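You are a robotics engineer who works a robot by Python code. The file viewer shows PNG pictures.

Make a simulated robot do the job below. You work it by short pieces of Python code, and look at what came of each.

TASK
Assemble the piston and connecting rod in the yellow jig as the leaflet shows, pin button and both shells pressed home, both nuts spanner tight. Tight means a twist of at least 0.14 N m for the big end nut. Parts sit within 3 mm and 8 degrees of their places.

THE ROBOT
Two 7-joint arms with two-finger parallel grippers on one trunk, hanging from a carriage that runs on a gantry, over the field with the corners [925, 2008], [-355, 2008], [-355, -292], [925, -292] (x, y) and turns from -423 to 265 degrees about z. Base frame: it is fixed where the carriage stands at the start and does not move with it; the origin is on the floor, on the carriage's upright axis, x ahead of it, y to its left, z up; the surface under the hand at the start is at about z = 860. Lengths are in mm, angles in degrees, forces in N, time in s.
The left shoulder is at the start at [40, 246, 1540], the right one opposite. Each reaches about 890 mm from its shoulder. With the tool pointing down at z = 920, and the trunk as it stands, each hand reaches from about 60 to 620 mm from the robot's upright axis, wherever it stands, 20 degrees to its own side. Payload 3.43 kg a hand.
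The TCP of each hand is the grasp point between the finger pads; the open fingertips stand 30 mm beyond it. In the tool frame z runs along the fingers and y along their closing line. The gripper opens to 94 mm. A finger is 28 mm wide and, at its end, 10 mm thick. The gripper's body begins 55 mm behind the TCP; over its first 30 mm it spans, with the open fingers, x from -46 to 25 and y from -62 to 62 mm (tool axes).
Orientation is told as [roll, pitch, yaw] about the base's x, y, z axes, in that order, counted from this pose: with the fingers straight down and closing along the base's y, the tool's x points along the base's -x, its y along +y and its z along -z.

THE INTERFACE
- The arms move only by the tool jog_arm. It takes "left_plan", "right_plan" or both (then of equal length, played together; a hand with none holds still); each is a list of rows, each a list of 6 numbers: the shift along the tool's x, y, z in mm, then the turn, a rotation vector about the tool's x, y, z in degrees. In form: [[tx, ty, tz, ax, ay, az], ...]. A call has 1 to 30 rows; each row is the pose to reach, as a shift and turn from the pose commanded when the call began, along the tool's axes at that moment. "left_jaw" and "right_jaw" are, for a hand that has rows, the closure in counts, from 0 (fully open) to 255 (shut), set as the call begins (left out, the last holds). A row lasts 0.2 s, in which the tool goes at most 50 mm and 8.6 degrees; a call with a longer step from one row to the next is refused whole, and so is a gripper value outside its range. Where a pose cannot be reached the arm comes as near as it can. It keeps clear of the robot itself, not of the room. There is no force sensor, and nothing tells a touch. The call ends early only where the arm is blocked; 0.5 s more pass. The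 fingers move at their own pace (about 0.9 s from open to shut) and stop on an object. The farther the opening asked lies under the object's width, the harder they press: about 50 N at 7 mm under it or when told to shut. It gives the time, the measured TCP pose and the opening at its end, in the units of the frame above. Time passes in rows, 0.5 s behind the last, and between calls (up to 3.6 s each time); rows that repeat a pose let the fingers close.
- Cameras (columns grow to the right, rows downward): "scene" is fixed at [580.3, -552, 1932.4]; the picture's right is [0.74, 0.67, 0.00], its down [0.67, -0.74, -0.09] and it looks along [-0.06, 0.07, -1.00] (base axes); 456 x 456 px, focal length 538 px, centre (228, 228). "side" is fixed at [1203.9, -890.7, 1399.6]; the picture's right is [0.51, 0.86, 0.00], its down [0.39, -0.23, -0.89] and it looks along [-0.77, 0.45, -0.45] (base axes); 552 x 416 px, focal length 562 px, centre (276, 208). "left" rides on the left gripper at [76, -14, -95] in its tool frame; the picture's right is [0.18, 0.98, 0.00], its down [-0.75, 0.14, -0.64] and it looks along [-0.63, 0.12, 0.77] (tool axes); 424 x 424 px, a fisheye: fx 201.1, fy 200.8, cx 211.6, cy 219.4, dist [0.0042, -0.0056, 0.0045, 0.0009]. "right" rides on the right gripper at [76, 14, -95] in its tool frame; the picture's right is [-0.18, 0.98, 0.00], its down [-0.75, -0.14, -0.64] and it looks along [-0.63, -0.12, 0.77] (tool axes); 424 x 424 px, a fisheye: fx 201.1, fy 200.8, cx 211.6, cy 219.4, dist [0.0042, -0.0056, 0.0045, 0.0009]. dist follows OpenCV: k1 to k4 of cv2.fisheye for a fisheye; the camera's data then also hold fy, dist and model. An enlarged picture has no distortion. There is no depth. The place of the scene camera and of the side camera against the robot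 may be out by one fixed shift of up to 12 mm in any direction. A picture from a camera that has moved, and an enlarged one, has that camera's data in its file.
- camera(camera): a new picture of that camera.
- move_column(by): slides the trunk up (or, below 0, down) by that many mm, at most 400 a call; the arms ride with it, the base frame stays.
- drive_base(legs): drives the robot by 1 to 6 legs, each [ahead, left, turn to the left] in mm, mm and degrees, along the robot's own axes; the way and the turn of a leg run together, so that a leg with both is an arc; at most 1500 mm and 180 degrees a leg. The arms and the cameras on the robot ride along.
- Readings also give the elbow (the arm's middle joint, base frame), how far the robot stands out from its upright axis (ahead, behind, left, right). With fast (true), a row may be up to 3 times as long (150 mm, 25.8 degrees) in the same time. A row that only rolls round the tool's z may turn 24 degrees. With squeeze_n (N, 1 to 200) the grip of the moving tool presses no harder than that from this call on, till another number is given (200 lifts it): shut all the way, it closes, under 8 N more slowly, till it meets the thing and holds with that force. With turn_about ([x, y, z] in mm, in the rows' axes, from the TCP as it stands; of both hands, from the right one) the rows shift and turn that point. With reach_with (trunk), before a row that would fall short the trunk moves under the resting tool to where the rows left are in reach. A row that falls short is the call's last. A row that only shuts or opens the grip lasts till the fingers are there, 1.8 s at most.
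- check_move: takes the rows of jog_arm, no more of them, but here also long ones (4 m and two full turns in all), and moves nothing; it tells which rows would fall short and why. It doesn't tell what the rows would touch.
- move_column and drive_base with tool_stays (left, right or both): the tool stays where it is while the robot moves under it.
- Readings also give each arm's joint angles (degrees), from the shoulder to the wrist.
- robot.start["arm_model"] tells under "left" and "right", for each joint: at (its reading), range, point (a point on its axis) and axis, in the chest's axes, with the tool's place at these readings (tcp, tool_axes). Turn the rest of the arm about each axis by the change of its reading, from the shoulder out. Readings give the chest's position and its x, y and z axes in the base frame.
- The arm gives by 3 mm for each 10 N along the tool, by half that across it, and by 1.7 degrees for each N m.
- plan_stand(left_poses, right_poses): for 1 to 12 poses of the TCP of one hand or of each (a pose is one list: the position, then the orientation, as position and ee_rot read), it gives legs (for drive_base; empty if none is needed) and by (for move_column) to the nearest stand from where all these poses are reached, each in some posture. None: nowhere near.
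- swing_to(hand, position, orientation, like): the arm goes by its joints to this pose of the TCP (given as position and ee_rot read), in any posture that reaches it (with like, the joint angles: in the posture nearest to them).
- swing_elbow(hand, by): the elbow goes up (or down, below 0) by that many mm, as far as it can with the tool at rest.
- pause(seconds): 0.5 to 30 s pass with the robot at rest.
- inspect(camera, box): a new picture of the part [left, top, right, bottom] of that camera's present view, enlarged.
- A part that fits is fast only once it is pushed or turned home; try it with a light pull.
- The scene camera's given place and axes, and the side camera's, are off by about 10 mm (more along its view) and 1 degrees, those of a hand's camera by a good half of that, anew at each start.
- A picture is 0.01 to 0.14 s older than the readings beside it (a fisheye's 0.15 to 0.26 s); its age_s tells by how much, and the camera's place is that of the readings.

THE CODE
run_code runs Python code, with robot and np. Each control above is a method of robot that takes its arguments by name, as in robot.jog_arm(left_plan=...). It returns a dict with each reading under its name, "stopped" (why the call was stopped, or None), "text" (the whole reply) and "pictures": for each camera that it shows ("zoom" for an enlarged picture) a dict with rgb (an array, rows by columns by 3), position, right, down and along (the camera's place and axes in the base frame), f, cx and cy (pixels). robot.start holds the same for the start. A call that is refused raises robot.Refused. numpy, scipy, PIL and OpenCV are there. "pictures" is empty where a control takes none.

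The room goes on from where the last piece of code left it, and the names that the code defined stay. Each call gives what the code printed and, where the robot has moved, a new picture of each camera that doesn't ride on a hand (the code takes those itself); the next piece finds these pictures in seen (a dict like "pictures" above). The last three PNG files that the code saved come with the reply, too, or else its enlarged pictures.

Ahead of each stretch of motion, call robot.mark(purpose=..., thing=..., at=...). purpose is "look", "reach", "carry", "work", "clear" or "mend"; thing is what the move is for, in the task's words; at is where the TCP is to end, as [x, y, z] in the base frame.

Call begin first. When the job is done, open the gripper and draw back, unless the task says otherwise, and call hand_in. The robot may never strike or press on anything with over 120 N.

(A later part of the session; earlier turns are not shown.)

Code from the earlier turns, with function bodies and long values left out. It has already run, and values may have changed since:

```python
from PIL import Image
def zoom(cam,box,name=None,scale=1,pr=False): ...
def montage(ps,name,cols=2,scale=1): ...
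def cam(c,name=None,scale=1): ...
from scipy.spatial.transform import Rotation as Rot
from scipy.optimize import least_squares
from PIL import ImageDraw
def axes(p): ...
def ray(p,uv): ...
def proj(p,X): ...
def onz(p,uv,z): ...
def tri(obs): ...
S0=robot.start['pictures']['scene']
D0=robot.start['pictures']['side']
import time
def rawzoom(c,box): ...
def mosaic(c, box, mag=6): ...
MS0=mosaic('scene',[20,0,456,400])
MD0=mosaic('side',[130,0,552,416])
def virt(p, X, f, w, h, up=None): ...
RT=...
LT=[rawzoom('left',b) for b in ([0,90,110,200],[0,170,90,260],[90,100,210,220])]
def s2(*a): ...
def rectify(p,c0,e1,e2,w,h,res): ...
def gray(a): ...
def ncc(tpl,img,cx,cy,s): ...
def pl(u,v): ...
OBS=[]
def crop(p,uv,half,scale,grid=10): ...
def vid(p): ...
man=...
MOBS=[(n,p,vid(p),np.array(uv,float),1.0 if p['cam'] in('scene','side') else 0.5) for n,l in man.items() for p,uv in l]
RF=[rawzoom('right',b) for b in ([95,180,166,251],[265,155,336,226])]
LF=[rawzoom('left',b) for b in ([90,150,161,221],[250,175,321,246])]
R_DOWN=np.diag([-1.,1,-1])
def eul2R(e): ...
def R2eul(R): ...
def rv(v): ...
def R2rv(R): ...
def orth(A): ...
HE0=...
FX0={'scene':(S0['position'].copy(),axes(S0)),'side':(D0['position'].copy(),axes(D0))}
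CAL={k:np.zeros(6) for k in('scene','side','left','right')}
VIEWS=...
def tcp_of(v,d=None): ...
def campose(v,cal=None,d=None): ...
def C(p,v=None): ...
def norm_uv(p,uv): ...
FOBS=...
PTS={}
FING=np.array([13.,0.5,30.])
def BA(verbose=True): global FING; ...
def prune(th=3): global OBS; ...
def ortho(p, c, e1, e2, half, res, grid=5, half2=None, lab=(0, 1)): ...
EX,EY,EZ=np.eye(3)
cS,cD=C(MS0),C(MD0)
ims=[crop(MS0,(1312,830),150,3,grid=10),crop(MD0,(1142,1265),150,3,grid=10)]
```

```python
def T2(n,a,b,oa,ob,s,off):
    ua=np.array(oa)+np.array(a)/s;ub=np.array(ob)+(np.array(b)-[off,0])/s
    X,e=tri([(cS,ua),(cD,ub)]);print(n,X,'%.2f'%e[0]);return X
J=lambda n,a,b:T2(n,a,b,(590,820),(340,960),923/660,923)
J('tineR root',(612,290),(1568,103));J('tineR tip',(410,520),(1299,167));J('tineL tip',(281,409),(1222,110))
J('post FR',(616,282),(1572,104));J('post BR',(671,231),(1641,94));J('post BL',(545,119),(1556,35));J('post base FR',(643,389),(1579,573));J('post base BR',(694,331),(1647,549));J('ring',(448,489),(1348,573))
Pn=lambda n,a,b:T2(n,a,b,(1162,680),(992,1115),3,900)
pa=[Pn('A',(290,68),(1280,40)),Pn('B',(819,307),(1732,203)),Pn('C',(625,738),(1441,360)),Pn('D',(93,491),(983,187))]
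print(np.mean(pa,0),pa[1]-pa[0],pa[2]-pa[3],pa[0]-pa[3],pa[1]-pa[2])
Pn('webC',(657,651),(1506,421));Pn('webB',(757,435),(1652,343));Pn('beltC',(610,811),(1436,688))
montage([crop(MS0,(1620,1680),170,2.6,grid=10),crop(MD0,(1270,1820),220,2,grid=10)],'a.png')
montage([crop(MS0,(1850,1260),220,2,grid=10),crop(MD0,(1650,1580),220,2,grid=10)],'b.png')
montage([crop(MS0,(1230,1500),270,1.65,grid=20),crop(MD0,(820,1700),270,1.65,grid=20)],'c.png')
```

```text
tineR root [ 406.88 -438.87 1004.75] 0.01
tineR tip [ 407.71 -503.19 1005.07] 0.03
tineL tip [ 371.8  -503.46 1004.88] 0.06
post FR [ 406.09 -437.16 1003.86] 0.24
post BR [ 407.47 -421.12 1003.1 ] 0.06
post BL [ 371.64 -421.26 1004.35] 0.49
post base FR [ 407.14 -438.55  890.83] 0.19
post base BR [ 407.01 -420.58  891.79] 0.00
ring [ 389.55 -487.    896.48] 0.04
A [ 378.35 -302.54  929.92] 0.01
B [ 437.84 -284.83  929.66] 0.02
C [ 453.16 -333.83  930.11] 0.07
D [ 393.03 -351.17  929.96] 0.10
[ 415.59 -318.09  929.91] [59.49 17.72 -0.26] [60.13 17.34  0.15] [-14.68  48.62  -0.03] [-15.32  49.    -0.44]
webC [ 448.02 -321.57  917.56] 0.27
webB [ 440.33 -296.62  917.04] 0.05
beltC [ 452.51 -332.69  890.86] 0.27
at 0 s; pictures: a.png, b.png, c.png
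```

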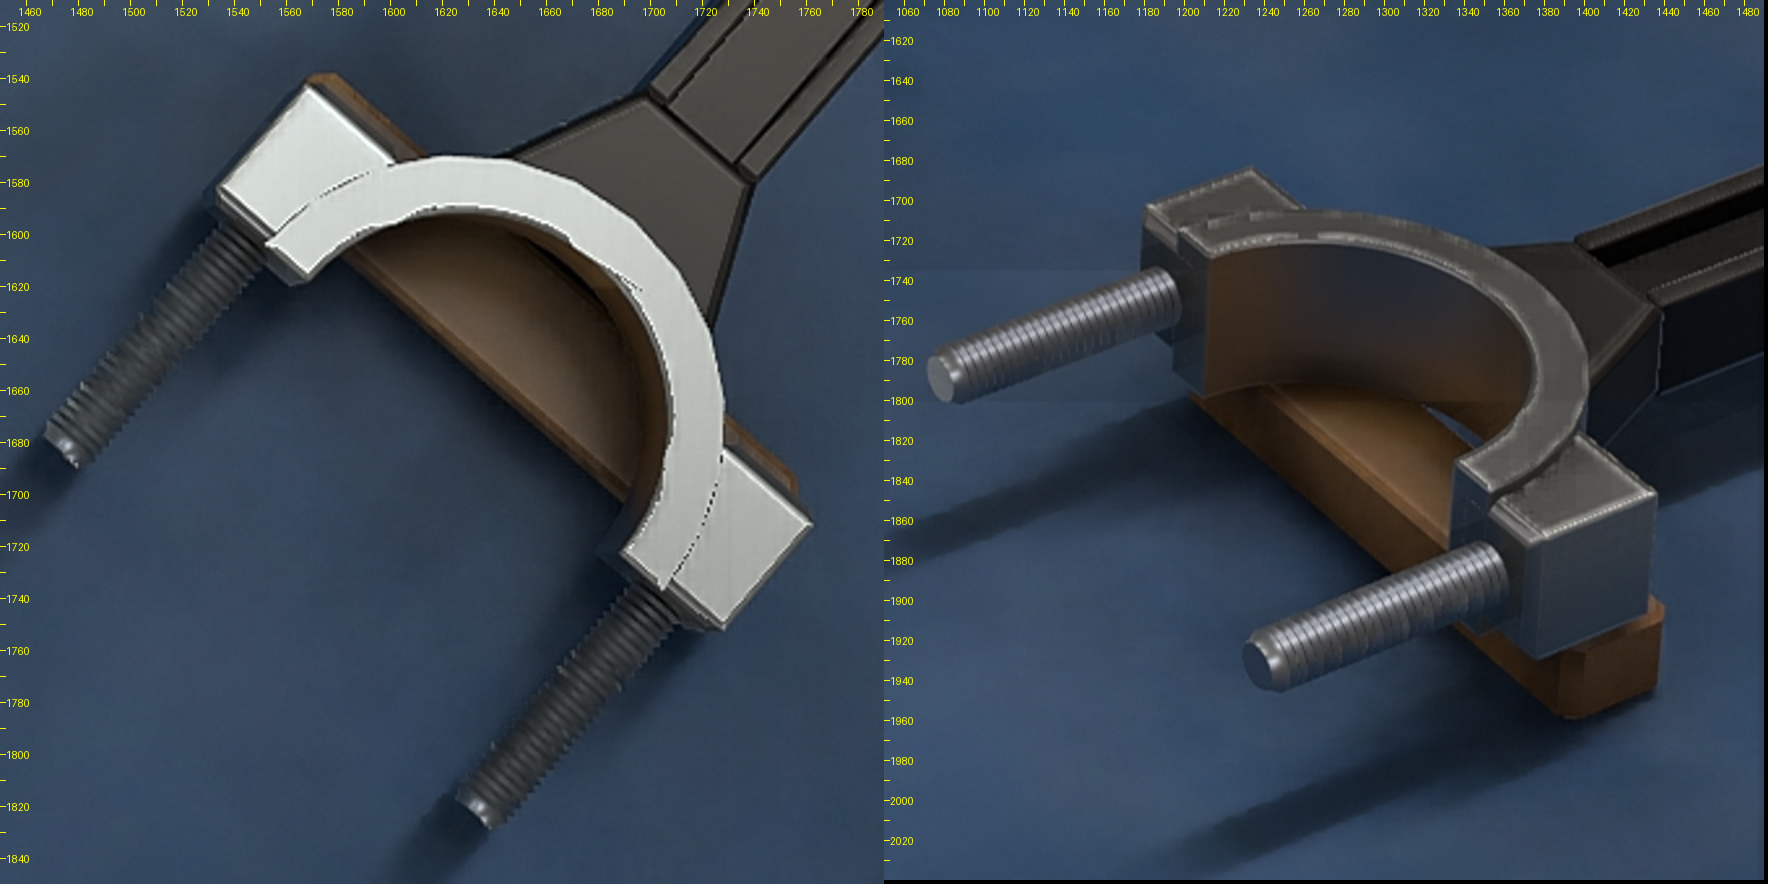

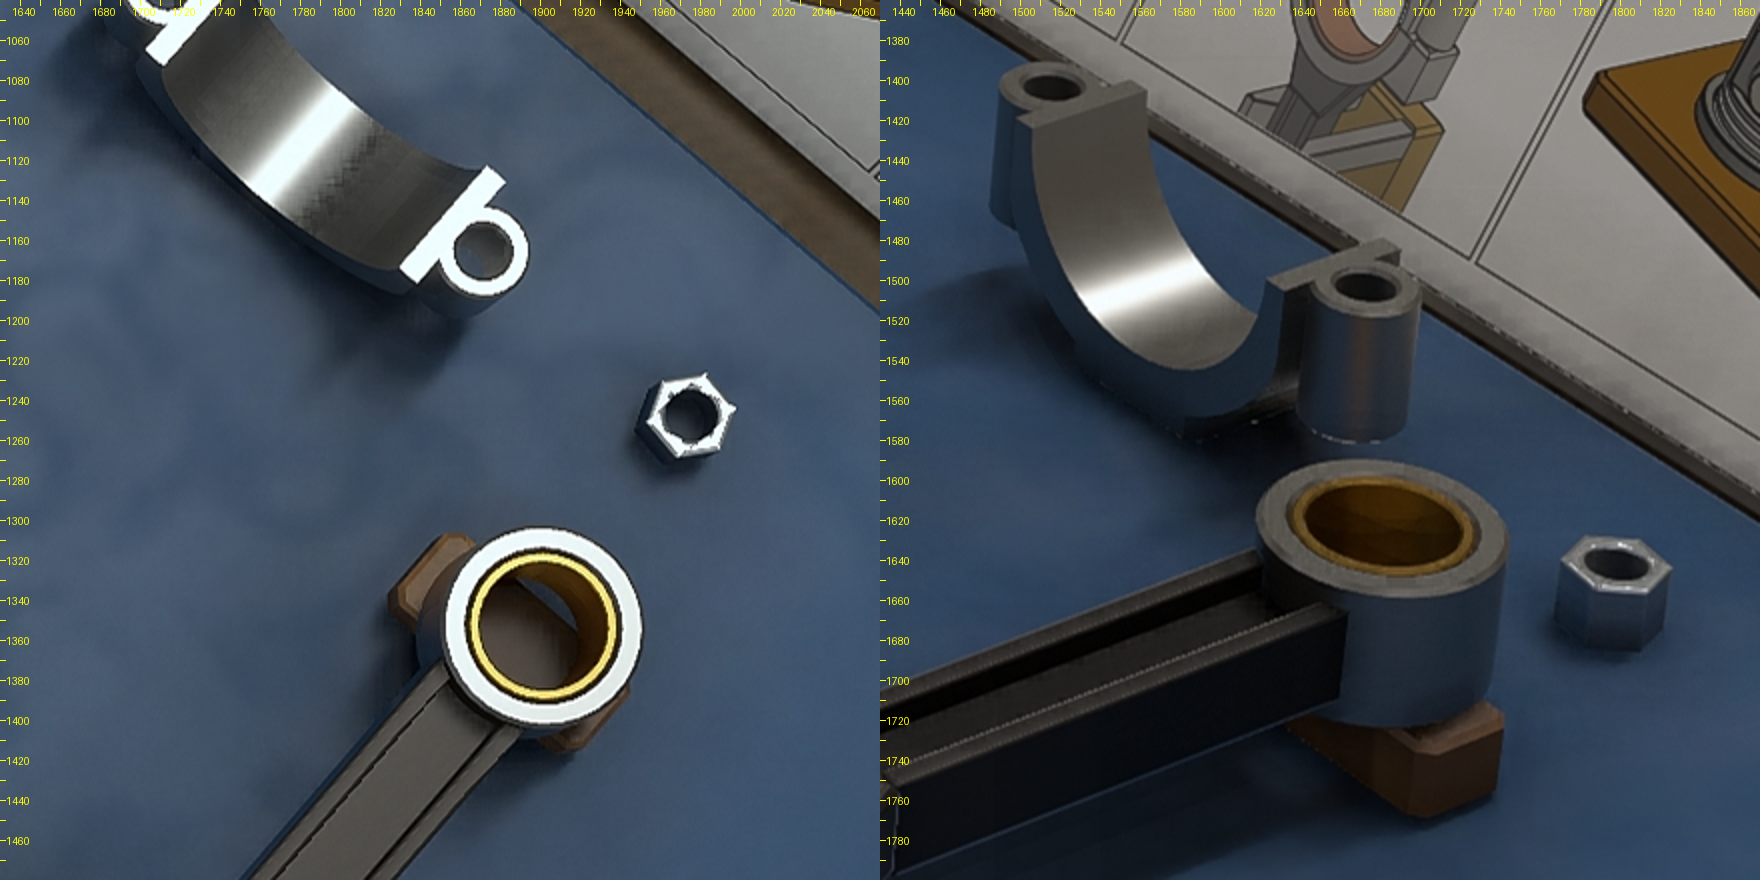

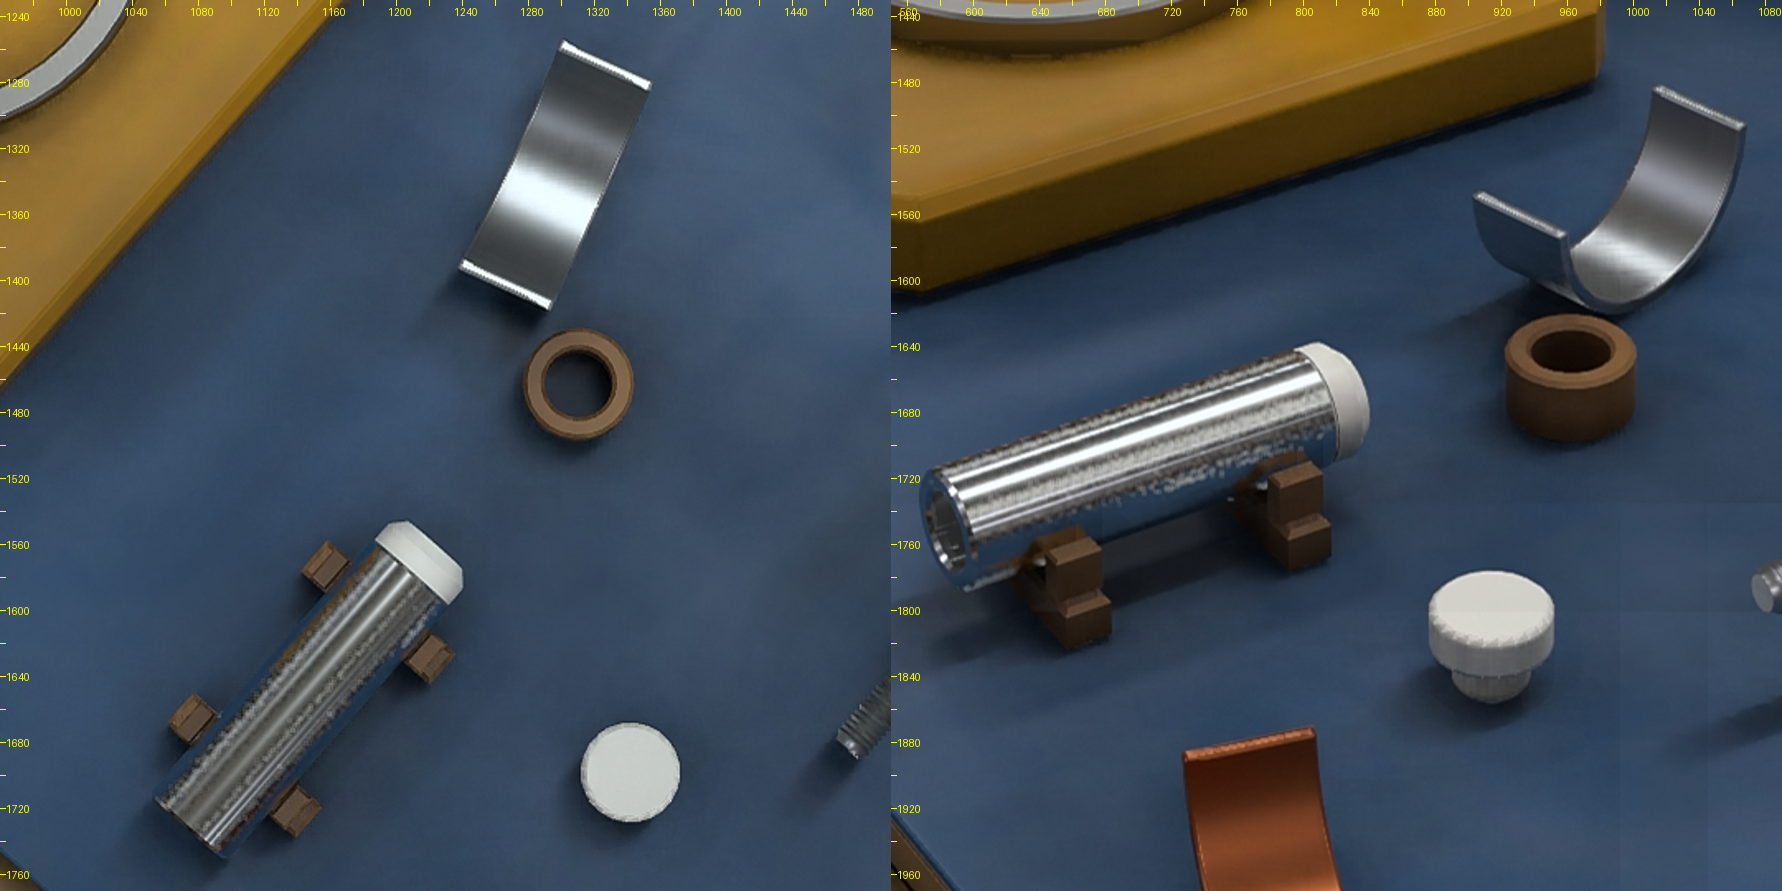

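```python
A_=lambda n,a,b:T2(n,a,b,(1450,1510),(1050,1600),1,0)
def T3(n,a,b,oa,sa,ob,sb,off):
    ua=np.array(oa)+np.array(a)/sa;ub=np.array(ob)+(np.array(b)-[off,0])/sb
    X,e=tri([(cS,ua),(cD,ub)]);print(n,X,'%.2f'%e[0]);return X
A_=lambda n,a,b:T3(n,a,b,(1450,1510),2.6,(1050,1600),2,884)
A_('studL',(62,443),(941,380));A_('studR',(474,810),(1262,665));A_('inL',(306,276),(1210,259));A_('inR',(621,553),(1455,461))
A_('Lsplit',(216,190),(1146,206));A_('Lfar',(310,85),(1253,168));A_('Rsplit',(724,628),(1535,543));A_('Rfar',(812,524),(1656,493));A_('shankR',(750,183),(1661,311));A_('shankL',(650,92),(1580,238))
B_=lambda n,a,b:T3(n,a,b,(1630,1040),2,(1430,1360),2,880)
B_('holeR',(483,251),(1365,286));B_('holeL',(167,-14),(1052,87));B_('cap in near',(399,267),(1268,278));B_('cap in far',(487,166),(1383,238));B_('cap L in near',(163,66),(1032,129))
C_=lambda n,a,b:T3(n,a,b,(960,1230),1.65,(550,1430),1.65,891)
sh=[C_('s1',(563,41),(1656,87)),C_('s2',(651,86),(1745,124)),C_('s3',(459,266),(1474,194)),C_('s4',(549,309),(1562,236))]
C_('pin end',(190,830),(945,530))
ims=[ortho(cS,(670,-400,903.8),EX,EY,55,0.22,half2=105),ortho(cS,(600,-285,901),EX,EY,55,0.22,half2=105),ortho(cS,(390,-487,1005),EX,EY,55,0.22,half2=105),ortho(cS,(390,-487,896.5),EX,EY,55,0.22,half2=105)]
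montage(ims,'a.png',cols=4)
montage([crop(MS0,(1326,1935),110,4,grid=10),crop(MD0,(795,1960),110,4,grid=10)],'b.png')
ims=[ortho(cS,(560,-560,888),EX,EY,55,0.15,half2=65),ortho(cS,(762,-440,877),EX,EY,40,0.25,half2=120)]
montage(ims,'c.png')
```

```text
studL [ 636.31 -490.8   891.48] 0.13
studR [ 704.28 -491.04  892.15] 0.23
inL [ 644.98 -455.93  902.48] 0.04
inR [ 696.01 -456.25  903.29] 0.06
Lsplit [ 629.83 -455.12  901.45] 0.09
Lfar [ 629.96 -437.85  901.35] 0.16
Rsplit [ 711.41 -455.15  900.6 ] 0.70
Rfar [ 711.64 -437.8   901.32] 0.03
shankR [ 679.16 -410.44  898.34] 0.22
shankL [ 662.46 -410.2   899.55] 0.24
holeR [ 623.77 -280.63  903.83] 0.07
holeL [ 557.06 -281.34  904.36] 0.08
cap in near [ 615.37 -291.53  904.22] 0.17
cap in far [ 615.3  -269.51  903.99] 0.01
cap L in near [ 565.08 -291.85  904.2 ] 0.02
s1 [ 503.27 -423.94  893.91] 0.43
s2 [ 522.6  -418.71  894.51] 0.23
s3 [ 517.54 -470.75  894.29] 0.04
s4 [ 536.57 -465.2   894.2 ] 0.23
pin end [ 550.8  -588.43  887.72] 0.08
at 0 s; pictures: a.png, b.png, c.png
```

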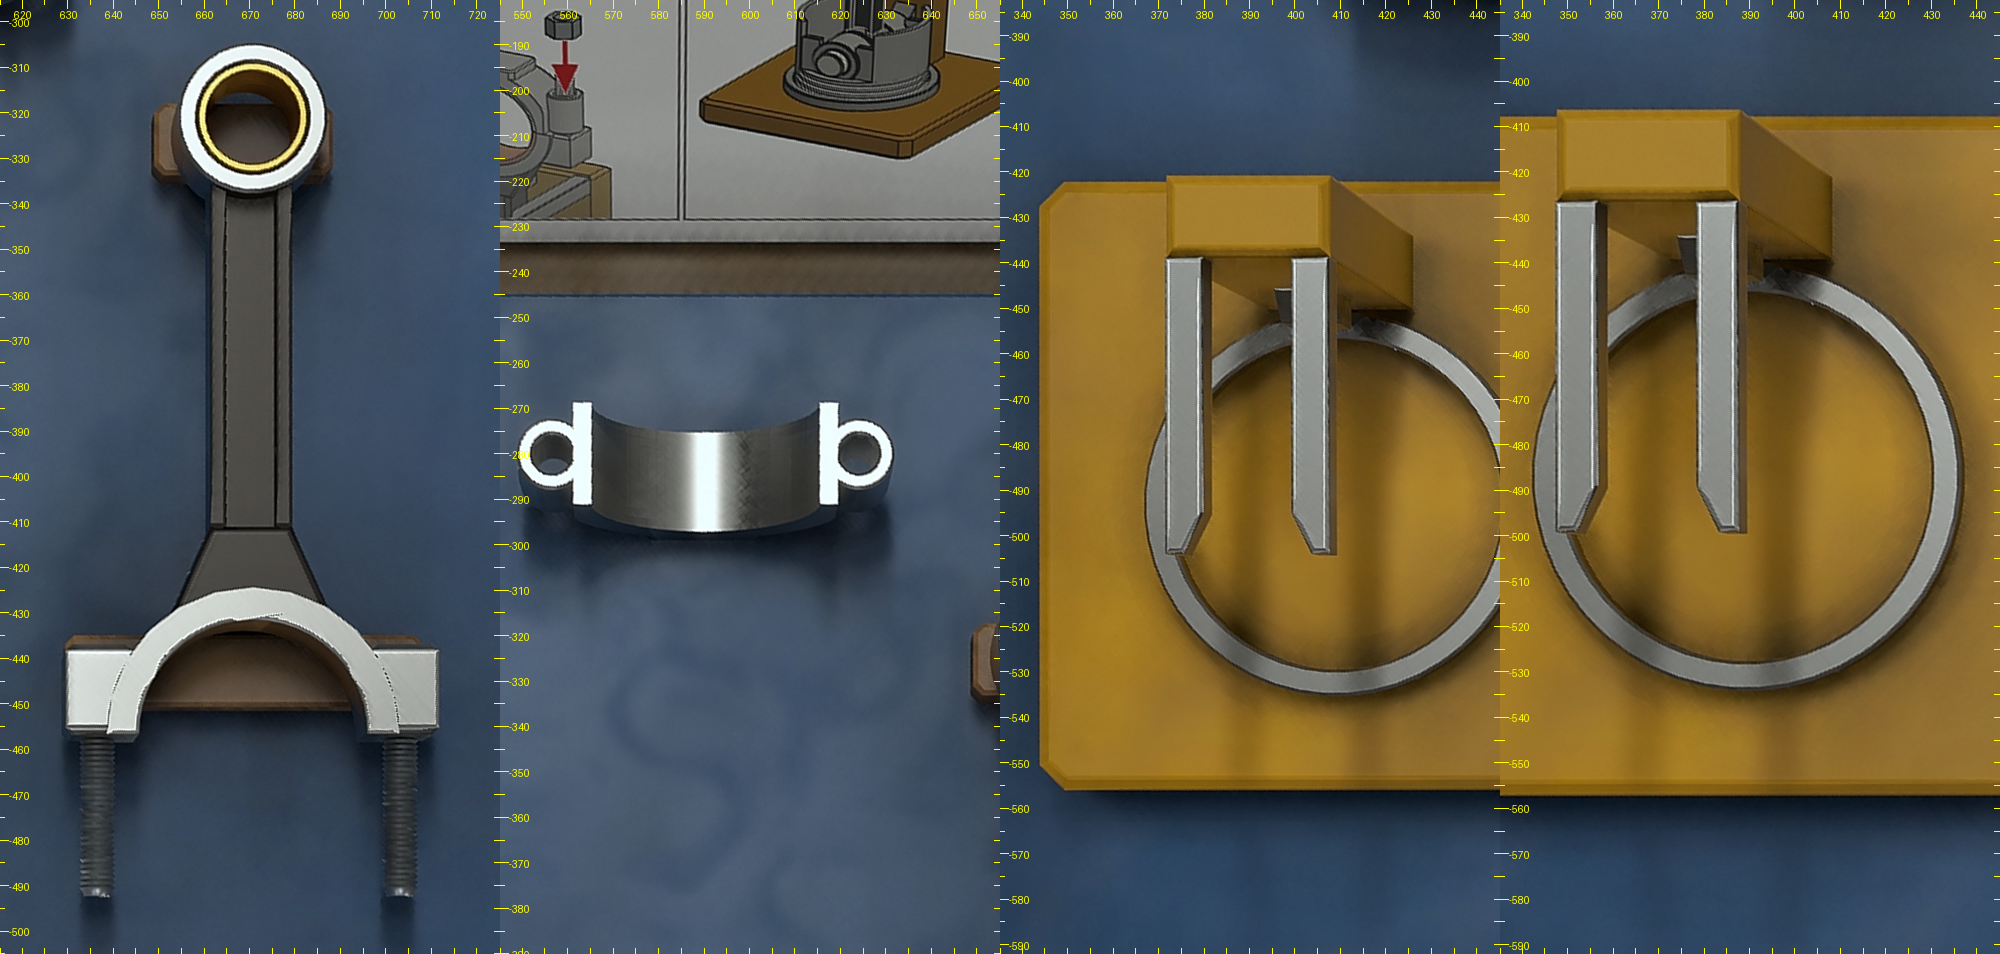

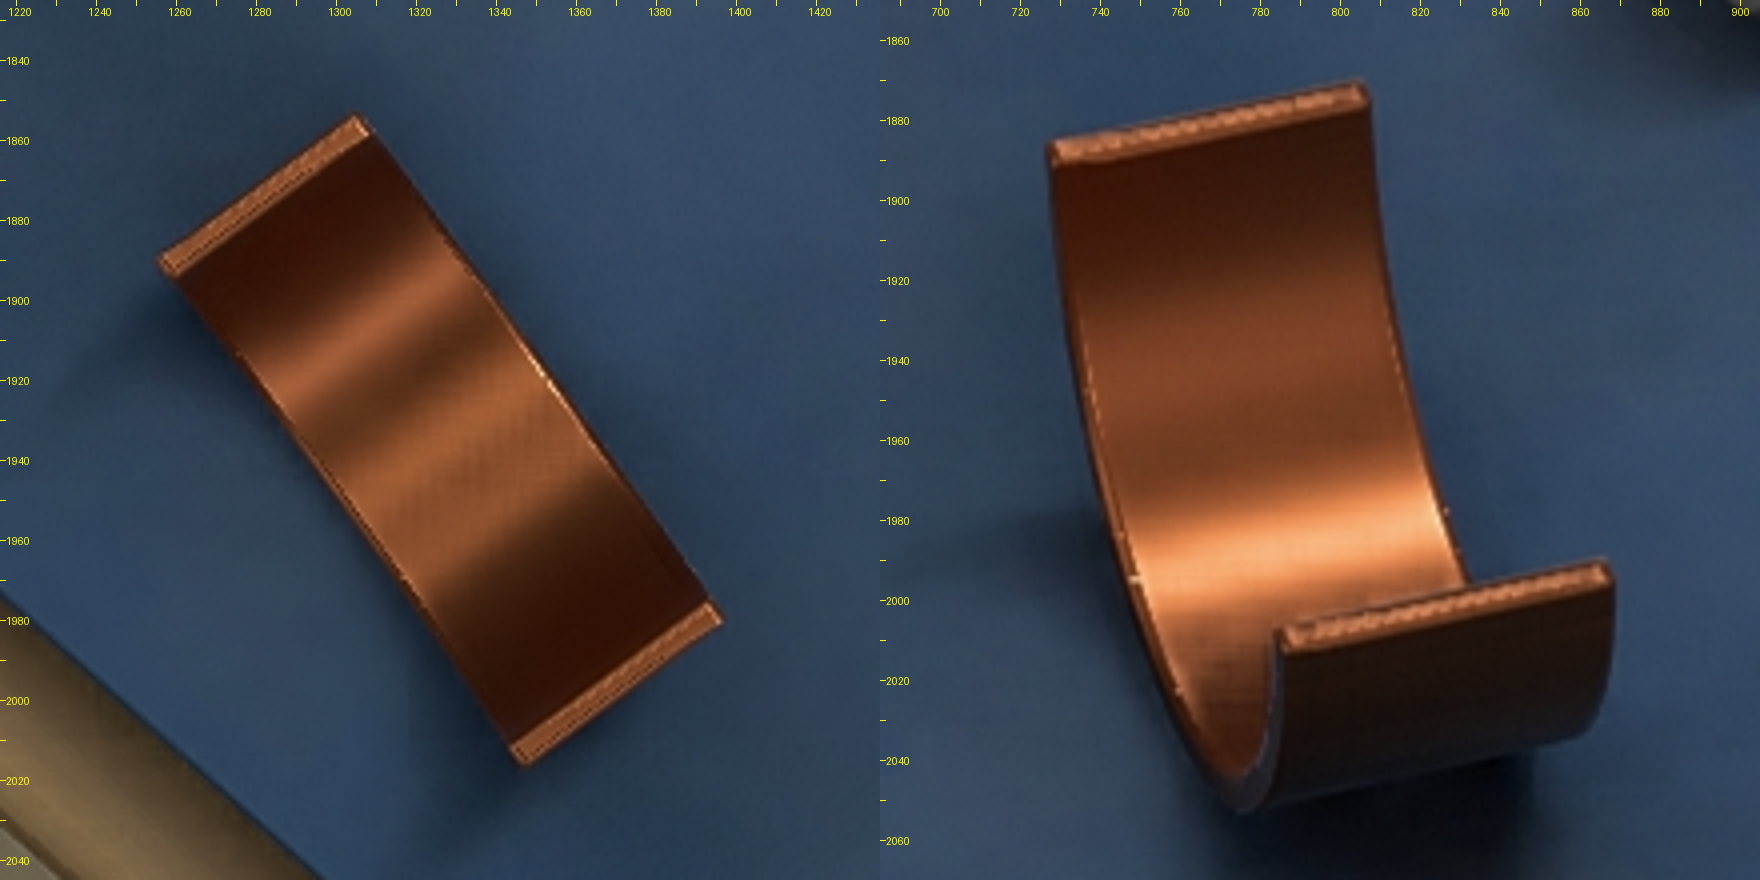

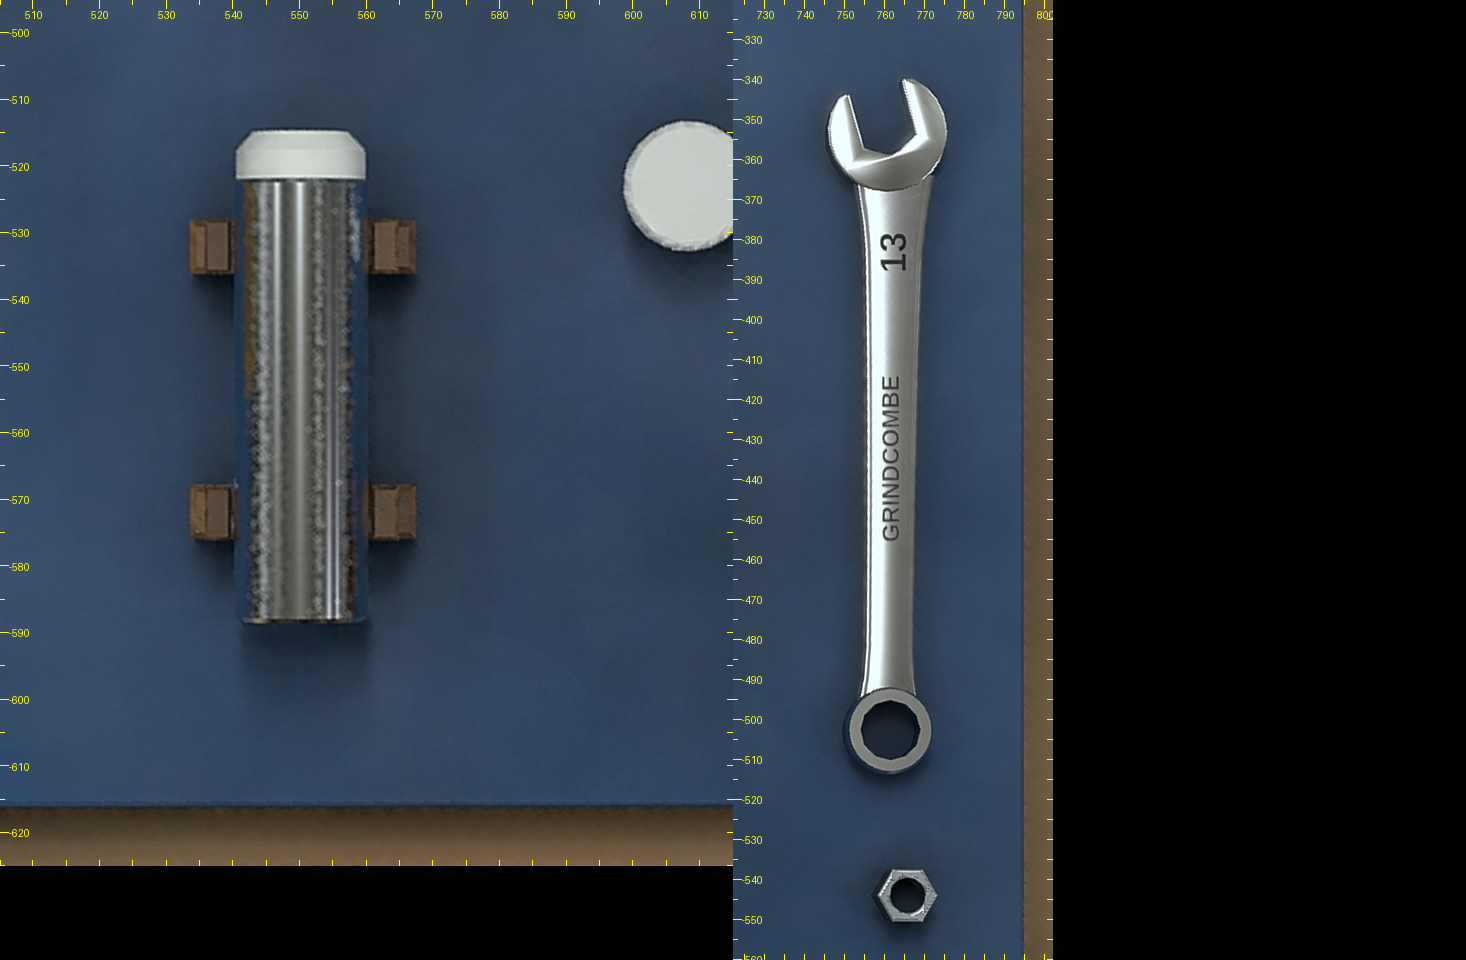

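```python
U_=lambda n,a,b:T3(n,a,b,(1216,1825),4,(685,1850),4,880)
cu=[U_('c1',(164,267),(1050,152)),U_('c2',(365,123),(1366,92)),U_('c3',(517,758),(1283,640)),U_('c4',(716,612),(1610,572))]
print('copper centre',np.mean(cu,0),cu[2]-cu[0],cu[3]-cu[1],'steel',np.mean(sh,0),sh[0]-sh[2],sh[1]-sh[3])
pc=np.array([415.6,-318.1,0]);ang=np.radians(16.7);pu=np.array([np.cos(ang),np.sin(ang),0]);pv=np.array([-np.sin(ang),np.cos(ang),0])
ims=[ortho(cS,pc+[0,0,901],pu,pv,45,0.15),ortho(cD,pc+[0,0,901]+pu*33,pv,EZ,45,0.15),ortho(cD,[394.6,-450,940],EY,EZ,45,0.15),
     ortho(cD,[407.6,-460,990],EY,EZ,45,0.15),ortho(cD,[590,-292,890],EX,EZ,45,0.15),ortho(cD,[608.3,-522.9,880],[.5,.866,0],EZ,22.5,0.075)]
print(pc@pu,pc@pv)
montage(ims,'a.png',cols=3)
AM=robot.start['arm_model']
def fk(h,q):
    m=AM[h];R=np.eye(3);t=np.zeros(3);pts=[]
    for i in range(7):
        a=np.array(m['axis'][i],float);a/=np.linalg.norm(a);p=np.array(m['point'][i],float)
        pts.append(R@p+t)
        Ri=Rot.from_rotvec(a*np.radians(q[i]-m['at'][i])).as_matrix()
        t=t+R@(p-Ri@p);R=R@Ri
    return R@np.array(m['tcp'])+t,R@orth(np.array(m['tool_axes']).T),np.array(pts)
print(fk('right',np.zeros(7)))
print(fk('left',np.zeros(7)))
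```

```text
c1 [ 628.15 -587.52  893.85] 0.07
c2 [ 632.77 -568.27  893.73] 0.02
c3 [ 674.88 -597.91  893.83] 0.08
c4 [ 679.3  -578.76  893.73] 0.13
copper centre [ 653.77 -583.11  893.79] [ 46.73 -10.39  -0.03] [ 46.54 -10.49  -0.  ] steel [ 519.99 -444.65  894.23] [-14.27  46.82  -0.38] [-13.97  46.49   0.31]
306.6616474935195 -424.110367659835
(array([  39.99, -246.19, -889.92]), array([[-1., -0.,  0.],
       [-0.,  1., -0.],
       [-0., -0., -1.]]), array([[  40.  , -173.2 ,    0.  ],
       [  40.  , -246.2 ,    0.  ],
       [  39.99, -246.23, -101.61],
       [  71.29, -246.21, -338.79],
       [  40.04, -246.2 , -621.79],
       [  39.97, -246.2 , -699.92],
       [  39.98, -246.21, -754.92]]))
(array([  39.95,  246.09, -890.  ]), array([[-1.,  0., -0.],
       [ 0.,  1., -0.],
       [ 0., -0., -1.]]), array([[  40.  ,  173.2 ,    0.  ],
       [  40.  ,  246.2 ,    0.  ],
       [  39.99,  246.2 , -101.64],
       [  71.26,  246.16, -338.8 ],
       [  39.97,  246.17, -621.85],
       [  39.96,  246.13, -700.  ],
       [  39.95,  246.12, -755.  ]]))
at 0 s; pictures: a.png
```

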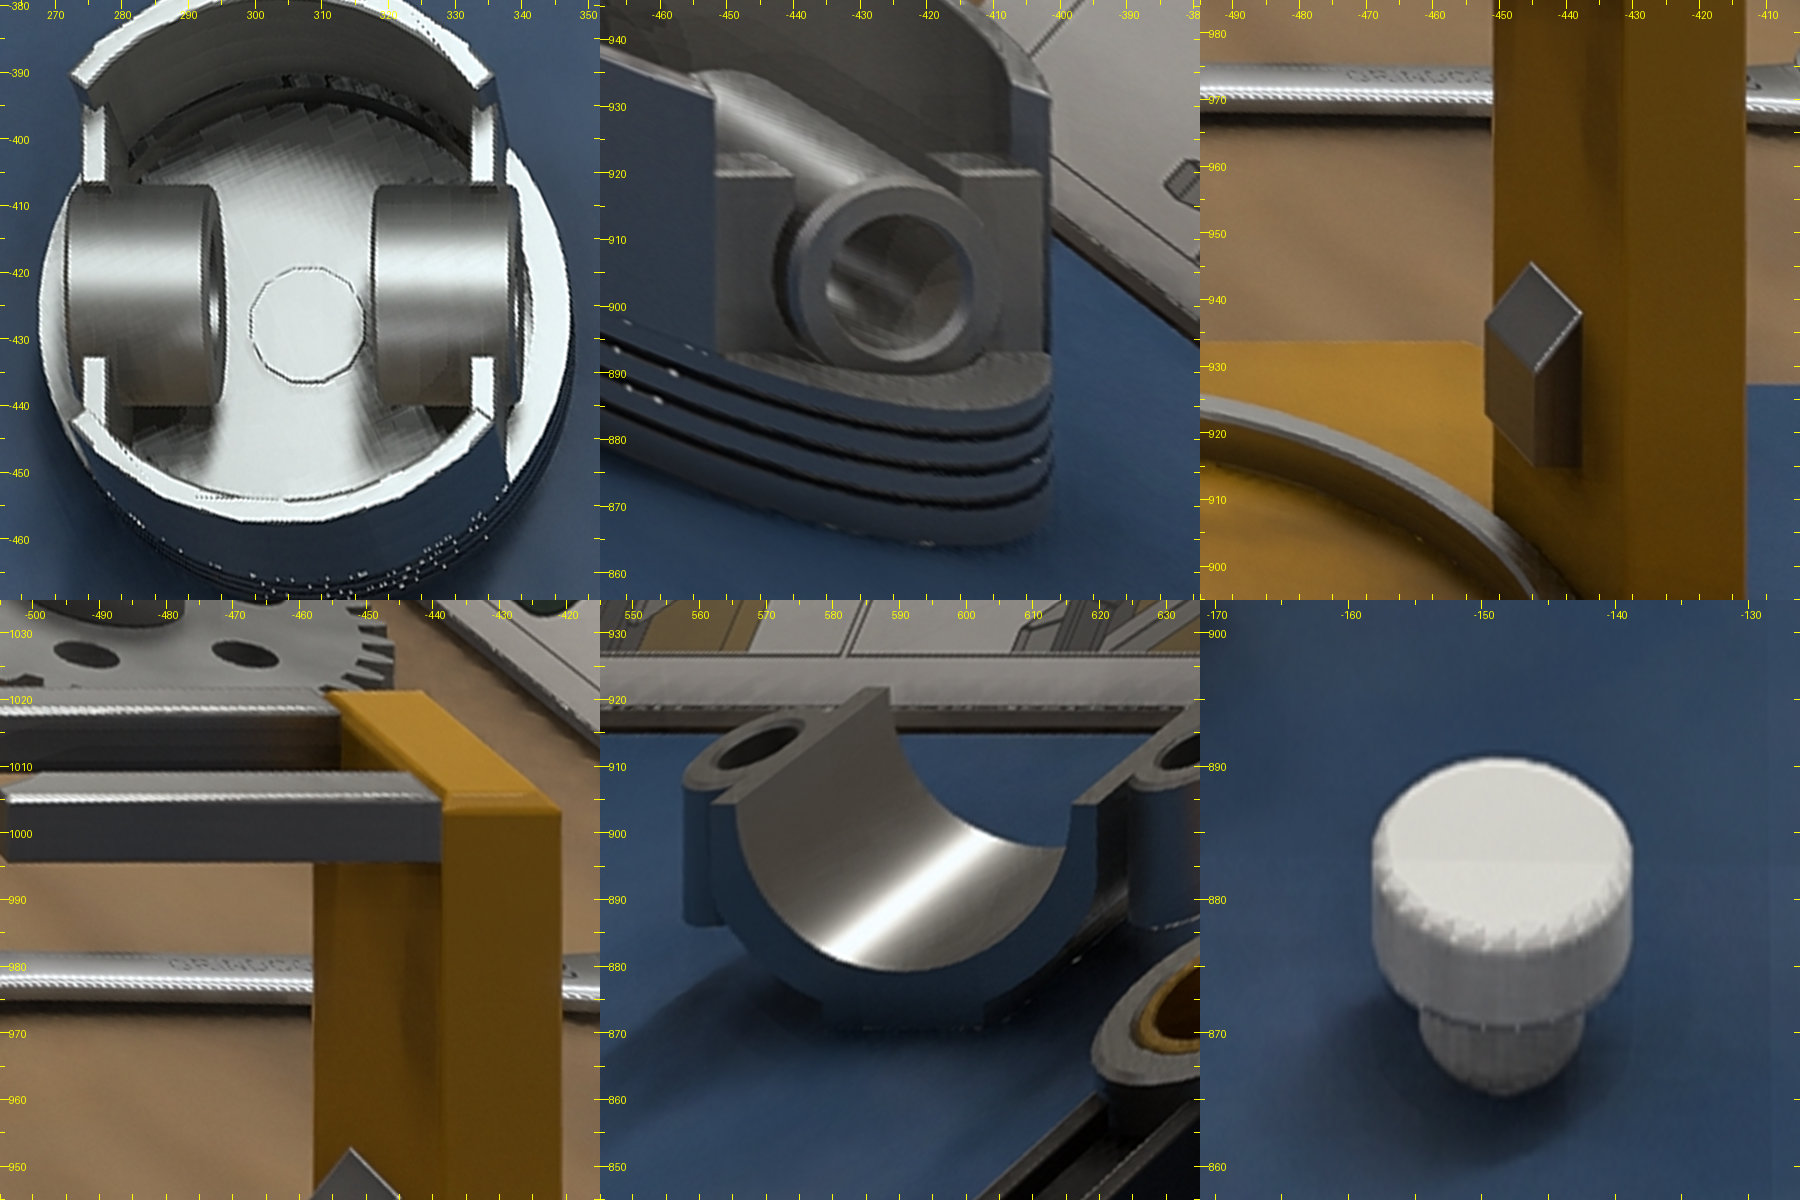

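```python
# zero-pose screw axes
def zero_model(h):
    m=AM[h];R=np.eye(3);t=np.zeros(3);ax=[];pt=[]
    for i in range(7):
        a=np.array(m['axis'][i],float);a/=np.linalg.norm(a);p=np.array(m['point'][i],float)
        ax.append(R@a);pt.append(R@p+t)
        Ri=Rot.from_rotvec(a*np.radians(-m['at'][i])).as_matrix();t=t+R@(p-Ri@p);R=R@Ri
    return np.round(np.array(ax)),np.array(pt)
ZM={}
for h,s in(('right',-1),('left',1)):
    ax,pt=zero_model(h);print(h,ax.tolist())
    pt=np.array([[40,173.2*s,0],[40,246.2*s,0],[40,246.2*s,-101.6],[71.27,246.2*s,-338.8],[40,246.2*s,-621.8],[40,246.2*s,-699.95],[40,246.2*s,-754.95]])
    ZM[h]=(ax,pt,np.array([40,246.2*s,-889.95]),np.array(AM[h]['range']))
def rot_ax(a,t):
    K=np.array([[0,-a[2],a[1]],[a[2],0,-a[0]],[-a[1],a[0],0]]);return np.eye(3)+np.sin(t)*K+(1-np.cos(t))*K@K
def fk(h,q,jac=False):
    ax,pt,tcp,_=ZM[h];R=np.eye(3);t=np.zeros(3);P=[];A=[]
    for i in range(7):
        P.append(R@pt[i]+t);A.append(R@ax[i]);Ri=rot_ax(ax[i],np.radians(q[i]));t=t+R@(pt[i]-Ri@pt[i]);R=R@Ri
    p=R@tcp+t;P=np.array(P);A=np.array(A)
    if jac: return p,R@R_DOWN,P,np.vstack([np.cross(A,p-P).T,A.T])
    return p,R@R_DOWN,P
print(fk('right',AM['right']['at'])[:2])
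def Rz(a): return rv([0,0,a])
def Rzx(z,x):
    z=np.array(z,float);z/=np.linalg.norm(z);x=np.array(x,float);x-=z*(z@x);x/=np.linalg.norm(x);return np.array([x,np.cross(z,x),z]).T
def ik_all(h,p,R,n=72):
    # analytic sweep over the elbow's swivel, chest frame
    ax,pt,tcp,rng=ZM[h];S=pt[1];W=p-190*R[:,2];d=np.linalg.norm(W-S)
    u=pt[3]-S;v=pt[5]-pt[3];lu=np.linalg.norm(u);lv=np.linalg.norm(v)
    if d>=lu+lv-1 or d<150: return []
    qs=np.linspace(0,175,351);dd=[np.linalg.norm(u+rot_ax(ax[3],np.radians(a))@v) for a in qs] if 'DD' not in globals() else DD
    globals()['DD']=dd;dd=np.array(dd);i0=dd.argmax()
    q4=np.interp(-d,-dd[i0:],qs[i0:]);R4=rot_ax(ax[3],np.radians(q4));w0=u+R4@v;w0/=np.linalg.norm(w0);w=(W-S)/d
    Rb=Rot.align_vectors([w],[w0])[0].as_matrix();out=[]
    psis=np.linspace(0,2*np.pi,n,endpoint=False)
    R3=Rot.from_rotvec(psis[:,None]*w).as_matrix()@Rb
    e=Rot.from_matrix(R3).as_euler('YXZ',degrees=True)
    Rw=np.transpose(R3@R4,(0,2,1))@(R@R_DOWN.T)
    s5='XYZ'[np.abs(ax[4]).argmax()]+'XYZ'[np.abs(ax[5]).argmax()]+'XYZ'[np.abs(ax[6]).argmax()]
    f=Rot.from_matrix(Rw).as_euler(s5,degrees=True);sg=ax.sum(1)
    wrap=lambda a:(a+180)%360-180
    for k in range(n):
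        for ee in(e[k],[e[k][0]+180,180-e[k][1],e[k][2]+180]):
            for ff in(f[k],[f[k][0]+180,180-f[k][1],f[k][2]+180]):
                q=wrap(np.array([*ee,q4*sg[3],*ff])*sg);m=np.minimum(q-rng[:,0],rng[:,1]-q).min()
                if m>0: out.append((m,q,S+R3[k]@u))
    return out
p_,R_,_=fk('right',AM['right']['at']);so=ik_all('right',p_,R_);print(len(so));b=max(so,key=lambda s:s[0]);print(b,fk('right',b[1])[:2])
```

```text
right [[0.0, -1.0, 0.0], [-1.0, 0.0, 0.0], [-0.0, 0.0, -1.0], [0.0, -1.0, -0.0], [-1.0, -0.0, 0.0], [0.0, -1.0, 0.0], [0.0, -0.0, -1.0]]
left [[0.0, -1.0, 0.0], [1.0, 0.0, -0.0], [0.0, 0.0, 1.0], [-0.0, -1.0, 0.0], [1.0, -0.0, -0.0], [-0.0, -1.0, 0.0], [0.0, 0.0, 1.0]]
(array([ 348.55, -404.84, -311.2 ]), array([[-1.,  0.,  0.],
       [ 0.,  1., -0.],
       [-0., -0., -1.]]))
17
(np.float64(16.7392148070262), array([-26.64, 126.73, -12.11, 127.26, -37.45,   3.95, 134.35]), array([ 155.82, -521.65,  162.71])) (array([ 315.33, -438.83, -327.26]), array([[-1.,  0.,  0.],
       [ 0.,  1., -0.],
       [-0., -0., -1.]]))
at 0 s; pictures: none, as the robot has not moved
```

```python
def fkb(h,Q):
    ax,pt,tcp,_=ZM[h];N=len(Q);R=np.tile(np.eye(3),(N,1,1));t=np.zeros((N,3));P=np.zeros((N,7,3));A=np.zeros((N,7,3));T=np.radians(Q)
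    for i in range(7):
        a=ax[i];K=np.array([[0,-a[2],a[1]],[a[2],0,-a[0]],[-a[1],a[0],0]])
        P[:,i]=R@pt[i]+t;A[:,i]=R@a
        Ri=np.eye(3)+np.sin(T[:,i])[:,None,None]*K+(1-np.cos(T[:,i]))[:,None,None]*(K@K)
        t=t+np.einsum('nij,nj->ni',R,pt[i]-Ri@pt[i]);R=R@Ri
    p=R@tcp+t
    return p,R@R_DOWN,P,A
def ikb(h,p,R,Q0=None,n=40,it=60,centre=0.0,seed=0):
    rng=ZM[h][3];lo,hi=rng[:,0],rng[:,1]
    Q=np.random.default_rng(seed).uniform(lo,hi,(n,7)) if Q0 is None else np.atleast_2d(np.array(Q0,float)).copy()
    for k in range(it):
        pp,RR,P,A=fkb(h,Q);e=np.concatenate([(p-pp)/300,Rot.from_matrix(R@np.transpose(RR,(0,2,1))).as_rotvec()],1)
        J=np.concatenate([np.cross(A,pp[:,None]-P)/300,A],2).transpose(0,2,1)
        Ji=J.transpose(0,2,1)@np.linalg.inv(J@J.transpose(0,2,1)+(2e-3 if k<it-8 else 1e-5)*np.eye(6))
        dq=np.einsum('nij,nj->ni',Ji,e)
        if centre and k<it-8:
            g=np.exp(-(Q-lo)/15)-np.exp(-(hi-Q)/15);g*=centre
            dq+=g-np.einsum('nij,nj->ni',Ji@J,g)
        s=np.abs(dq).max(1,keepdims=True);dq*=np.minimum(1,0.4/(s+1e-9))
        Q=np.clip(Q+np.degrees(dq),lo,hi)
    pp,RR,P,A=fkb(h,Q);ok=(np.linalg.norm(p-pp,axis=1)<1)&(Rot.from_matrix(R@np.transpose(RR,(0,2,1))).magnitude()<0.01)
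    m=np.minimum(Q-lo,hi-Q).min(1)
    return Q[ok],m[ok],P[ok]
def tochest(st,p,R):
    Rc=Rz(st[2]);return Rc.T@(np.array(p,float)-[st[0],st[1],st[3]]),Rc.T@R
def dirx(a): a=np.radians(a);return np.array([0,np.sin(a),-np.cos(a)])
def Rtilt(a,up=1): return Rzx(dirx(a),up*dirx(a+90))
def Ryaw(y): return Rz(y)@R_DOWN
POSES={'pist pick':((415.6,-318,940),Ryaw(16.7)),'pist place':((389.6,-520,975),Ryaw(90)),
 'rod pick':((670,-460,905),Rtilt(45)),'rod place':((389.6,-500,1070),Rtilt(45,-1)),
 'pin pick':((550,-600,905),Rtilt(55)),'pin place':((389.6,-550,935),Rtilt(55)),
 'but pick':((608,-545,905),Rtilt(35,-1)),
 'cu pick':((654,-583,903),Ryaw(-12)),'cu place':((389.6,-487,1070),Ryaw(0)),
 'st pick':((520,-444,903),Ryaw(-73)),'st pick2':((520,-444,903),Ryaw(107)),'st place':((590,-281,915),Ryaw(0)),
 'cap pick':((590,-300,905),Rtilt(68)),'cap place':((389.6,-505,1075),Rtilt(112,-1)),
 'nutA':((765,-544,903),Ryaw(0)),'nutB':((668,-272,903),Ryaw(0)),'nut on':((356,-487,1120),Ryaw(0)),'spanner':((761,-420,903),Ryaw(90))}
def rate(st,h='right',pr=True,poses=None):
    out={}
    for n,(p,R) in (poses or POSES).items():
        Q,m,P=ikb(h,*tochest(st,p,R),n=24,centre=0.3)
        out[n]=m.max() if len(m) else -1
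        if pr:
            if len(m): i=m.argmax();print('%-11s %5.1f'%(n,m[i]),np.round(Q[i]).astype(int),'elbow',np.round(Rz(st[2])@P[i,3]+[st[0],st[1],st[3]]).astype(int))
            else: print(n,'none')
    return out
t0=time.time()
for st in [(200,-292,0,1450),(250,-200,-30,1450),(400,-200,-60,1450)]:
    print(st);rate(st)
print(time.time()-t0)
```

```text
(200, -292, 0, 1450)
pist pick    18.3 [-11  16 -53 116   8 -97  30] elbow [ 197 -607 1119]
pist place   10.1 [  59   55 -111  134  -65  -44   72] elbow [ 419 -800 1327]
rod pick     30.2 [  62   40 -113   73  -19   28 -142] elbow [ 480 -734 1310]
rod place     5.7 [-46  68   8 138 -52   1  24] elbow [ 171 -853 1341]
pin pick     22.7 [  59   60 -124   80   -3   44 -149] elbow [ 397 -818 1337]
pin place     7.9 [  42   76 -113  108   -7   26 -164] elbow [ 304 -860 1360]
but pick     48.8 [ 53  55 -97  85 -35  15  25] elbow [ 414 -798 1316]
cu pick      26.0 [  63   43 -100   81  -58  -15  138] elbow [ 476 -747 1321]
cu place none
st pick      26.8 [  65   33 -114  104  -57  -29 -130] elbow [ 507 -696 1310]
st pick2     25.6 [  63   33 -112  104  -58  -30   49] elbow [ 502 -699 1305]
st place     18.6 [  7  -4 -42  85  28 -93  14] elbow [ 304 -491 1119]
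cap pick     34.8 [  49   31 -110   75    4   30 -137] elbow [ 462 -688 1240]
cap place    37.5 [-12  63 -44 100 -36  77   0] elbow [ 225 -830 1275]
nutA         26.1 [  68   21 -107   48  -58    1  120] elbow [ 540 -634 1321]
nutB         16.6 [ 60  -2 -95  52 -67 -21 141] elbow [ 531 -498 1279]
nut on none
spanner      25.5 [  69    7 -112   43  -59    2   41] elbow [ 553 -549 1318]
(250, -200, -30, 1450)
pist pick    17.6 [ -4  19 -66 115  32 -97 -11] elbow [ 112 -499 1120]
pist place   20.9 [  73   46 -116  123  -63  -30   42] elbow [ 257 -747 1361]
rod pick     17.0 [  67    5 -130   41  -21   53 -146] elbow [ 424 -589 1300]
rod place    23.8 [ 58  67 -88 120 -58  19  18] elbow [ 129 -762 1368]
pin pick     10.6 [  67   24 -136   47   -8   69 -151] elbow [ 347 -678 1304]
pin place     6.1 [ 37  52 -74  81 -69  29 166] elbow [ 162 -722 1271]
but pick     35.4 [  66   20 -112   54  -48   33    9] elbow [ 373 -659 1308]
cu pick      24.6 [  68   11 -109   52  -59   -3  115] elbow [ 413 -620 1317]
cu place      6.0 [  93   38 -122  138  -67  -20  155] elbow [ 313 -738 1449]
st pick      22.7 [ -5   3 -27  98  -4 -92  74] elbow [ 158 -432 1110]
st pick2     24.2 [  67   19 -113   93  -60  -23   25] elbow [ 379 -653 1308]
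st place     15.0 [  7  -8 -49  82   1 -92  19] elbow [ 249 -402 1123]
cap pick     26.5 [  56    9 -120   59   -9   49 -144] elbow [ 383 -595 1248]
cap place    20.5 [  48   53 -111   84   15   95   49] elbow [ 177 -733 1290]
nutA none
nutB          4.7 [ 18 -18 -44  59  -4 -85  22] elbow [ 329 -383 1158]
nut on none
spanner       2.1 [ 44 -21 -25  22 -11 -70 -78] elbow [ 434 -437 1247]
(400, -200, -60, 1450)
pist pick    20.7 [-19  24 -53 123 -32 -93  12] elbow [  63 -340 1142]
pist place   21.0 [  74   37 -119  123  -63  -31   21] elbow [ 183 -685 1359]
rod pick      7.4 [  69  -14 -140   46  -26   54 -156] elbow [ 439 -562 1309]
rod place    25.7 [  84   47 -117  115  -58   28    6] elbow [ 135 -688 1411]
pin pick      8.1 [  42   -9   36   13  -44 -107   70] elbow [ 357 -552 1214]
pin place    15.5 [  64   32 -114   73  -68   41  156] elbow [ 208 -667 1307]
but pick     22.6 [  68    0 -120   50  -56   35   -4] elbow [ 386 -609 1308]
cu pick      19.4 [  65   -4 -108   55  -63  -12  102] elbow [ 402 -594 1301]
cu place      4.3 [  95   29 -125  140  -65  -21  134] elbow [ 236 -697 1457]
st pick      22.7 [ -9   5 -37 102 -28 -92  78] elbow [ 181 -340 1111]
st pick2     23.0 [  -8    8  -46  103    8  -92 -128] elbow [ 171 -351 1112]
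st place     20.7 [ -2  -1 -64  93 -27 -94  32] elbow [ 240 -344 1112]
cap pick     14.3 [  58   -4 -133   65  -19   51 -155] elbow [ 387 -572 1256]
cap place     9.2 [  66   33 -135   79   11  106   44] elbow [ 196 -667 1309]
nutA none
nutB          9.5 [  4 -14 -73  75  20 -89  -7] elbow [ 316 -330 1129]
nut on none
spanner none
4.573387861251831
at 0 s; pictures: none, as the robot has not moved
```

```python
POSES={'pist pick':((415.6,-318,940),Ryaw(16.7)),'pist place':((389.6,-520,975),Ryaw(90)),
 'rod pick':((670,-460,905),Rtilt(45)),'rod place':((389.6,-500,1070),Rtilt(45,-1)),
 'pin pick':((550,-600,905),Rtilt(50,-1)),'pin place':((389.6,-550,935),Rtilt(50,-1)),
 'but pick':((608,-545,905),Rtilt(40,1)),
 'cu pick':((654,-583,903),Ryaw(-12)),'cu place':((389.6,-487,1100),Ryaw(0)),
 'st pick2':((520,-444,903),Ryaw(107)),'st place':((590,-281,915),Ryaw(0)),
 'cap pick':((590,-300,905),Rtilt(68)),'cap place':((389.6,-505,1100),Rtilt(112,-1)),
 'nutA':((765,-544,903),Ryaw(90)),'nutB':((668,-272,903),Ryaw(90)),'nut on':((356,-487,1140),Ryaw(90)),'spanner':((761,-420,903),Ryaw(90))}
res=[]
t0=time.time()
for x in (100,175,250,325):
  for y in (-292,-200):
    for hd in (-30,-10,10,30):
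      for z in (1480,1550):
        o=rate((x,y,hd,z),pr=False);v=np.array(list(o.values()));res.append((np.sort(v)[:3].mean(),(x,y,hd,z),np.round(v).astype(int)))
res.sort(key=lambda r:-r[0])
print(list(POSES))
for r in res[:15]: print(round(r[0],1),r[1],r[2])
print(time.time()-t0)
```

```text
['pist pick', 'pist place', 'rod pick', 'rod place', 'pin pick', 'pin place', 'but pick', 'cu pick', 'cu place', 'st pick2', 'st place', 'cap pick', 'cap place', 'nutA', 'nutB', 'nut on', 'spanner']
8.2 (100, -292, 30, 1550) [34 25 42 23 50 36 39 41  3 47 28 43 22 33 36 -1 33]
7.7 (175, -292, 10, 1550) [35 27 34 20 46 53 27 38  4 39 31 40 29 32 24 -1 27]
7.5 (325, -292, 30, 1550) [37 24 33 22 44 38 26 29  1 36 33 31 23 52 35 -1 45]
7.3 (250, -200, -10, 1550) [38 28 23 28 37 50 24 39  5 38 28 30 17 22 23 -1 21]
6.4 (175, -200, 10, 1550) [36 28 32 27 41 53 28 41  5 44 28 40 15 28 33 -1 33]
6.0 (175, -292, 30, 1550) [34 21 40 20 61 38 35 32 -1 45 33 43 23 45 36 -1 41]
5.9 (250, -292, 30, 1550) [36 21 35 20 37 43 31 31 -1 39 32 37 23 49 36 -1 42]
5.5 (325, -292, -10, 1550) [38 22 24 17 54 51 17 35  1 41 27 27 32 33 18 -1 27]
5.4 (325, -200, -10, 1550) [36 23 22 23 46 49 17 40  0 46 35 26 18 35 29 -1 33]
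4.9 (100, -200, 30, 1550) [36 29 32 33 25 33 41 43  7 53 32 40  9 20 38 -1 35]
4.8 (250, -292, 10, 1550) [38 21 29 17 66 50 23 41 -1 42 33 34 30 38 30 -1 34]
4.8 (325, -200, 10, 1550) [31 22 24 23 52 46 18 32 -1 39 33 30 16 44 34 -1 39]
4.7 (250, -200, 10, 1550) [34 23 28 24 49 48 22 47 -1 45 38 35 16 40 34 -1 37]
4.7 (250, -200, -10, 1480) [26 16 24 17 43 48 18 30 -1 30 23 29 23 30 24 -1 27]
4.6 (325, -292, 10, 1550) [40 20 26 16 54 47 19 40 -1 41 31 29 30 40 30 -1 36]
103.92984104156494
at 0 s; pictures: none, as the robot has not moved
```

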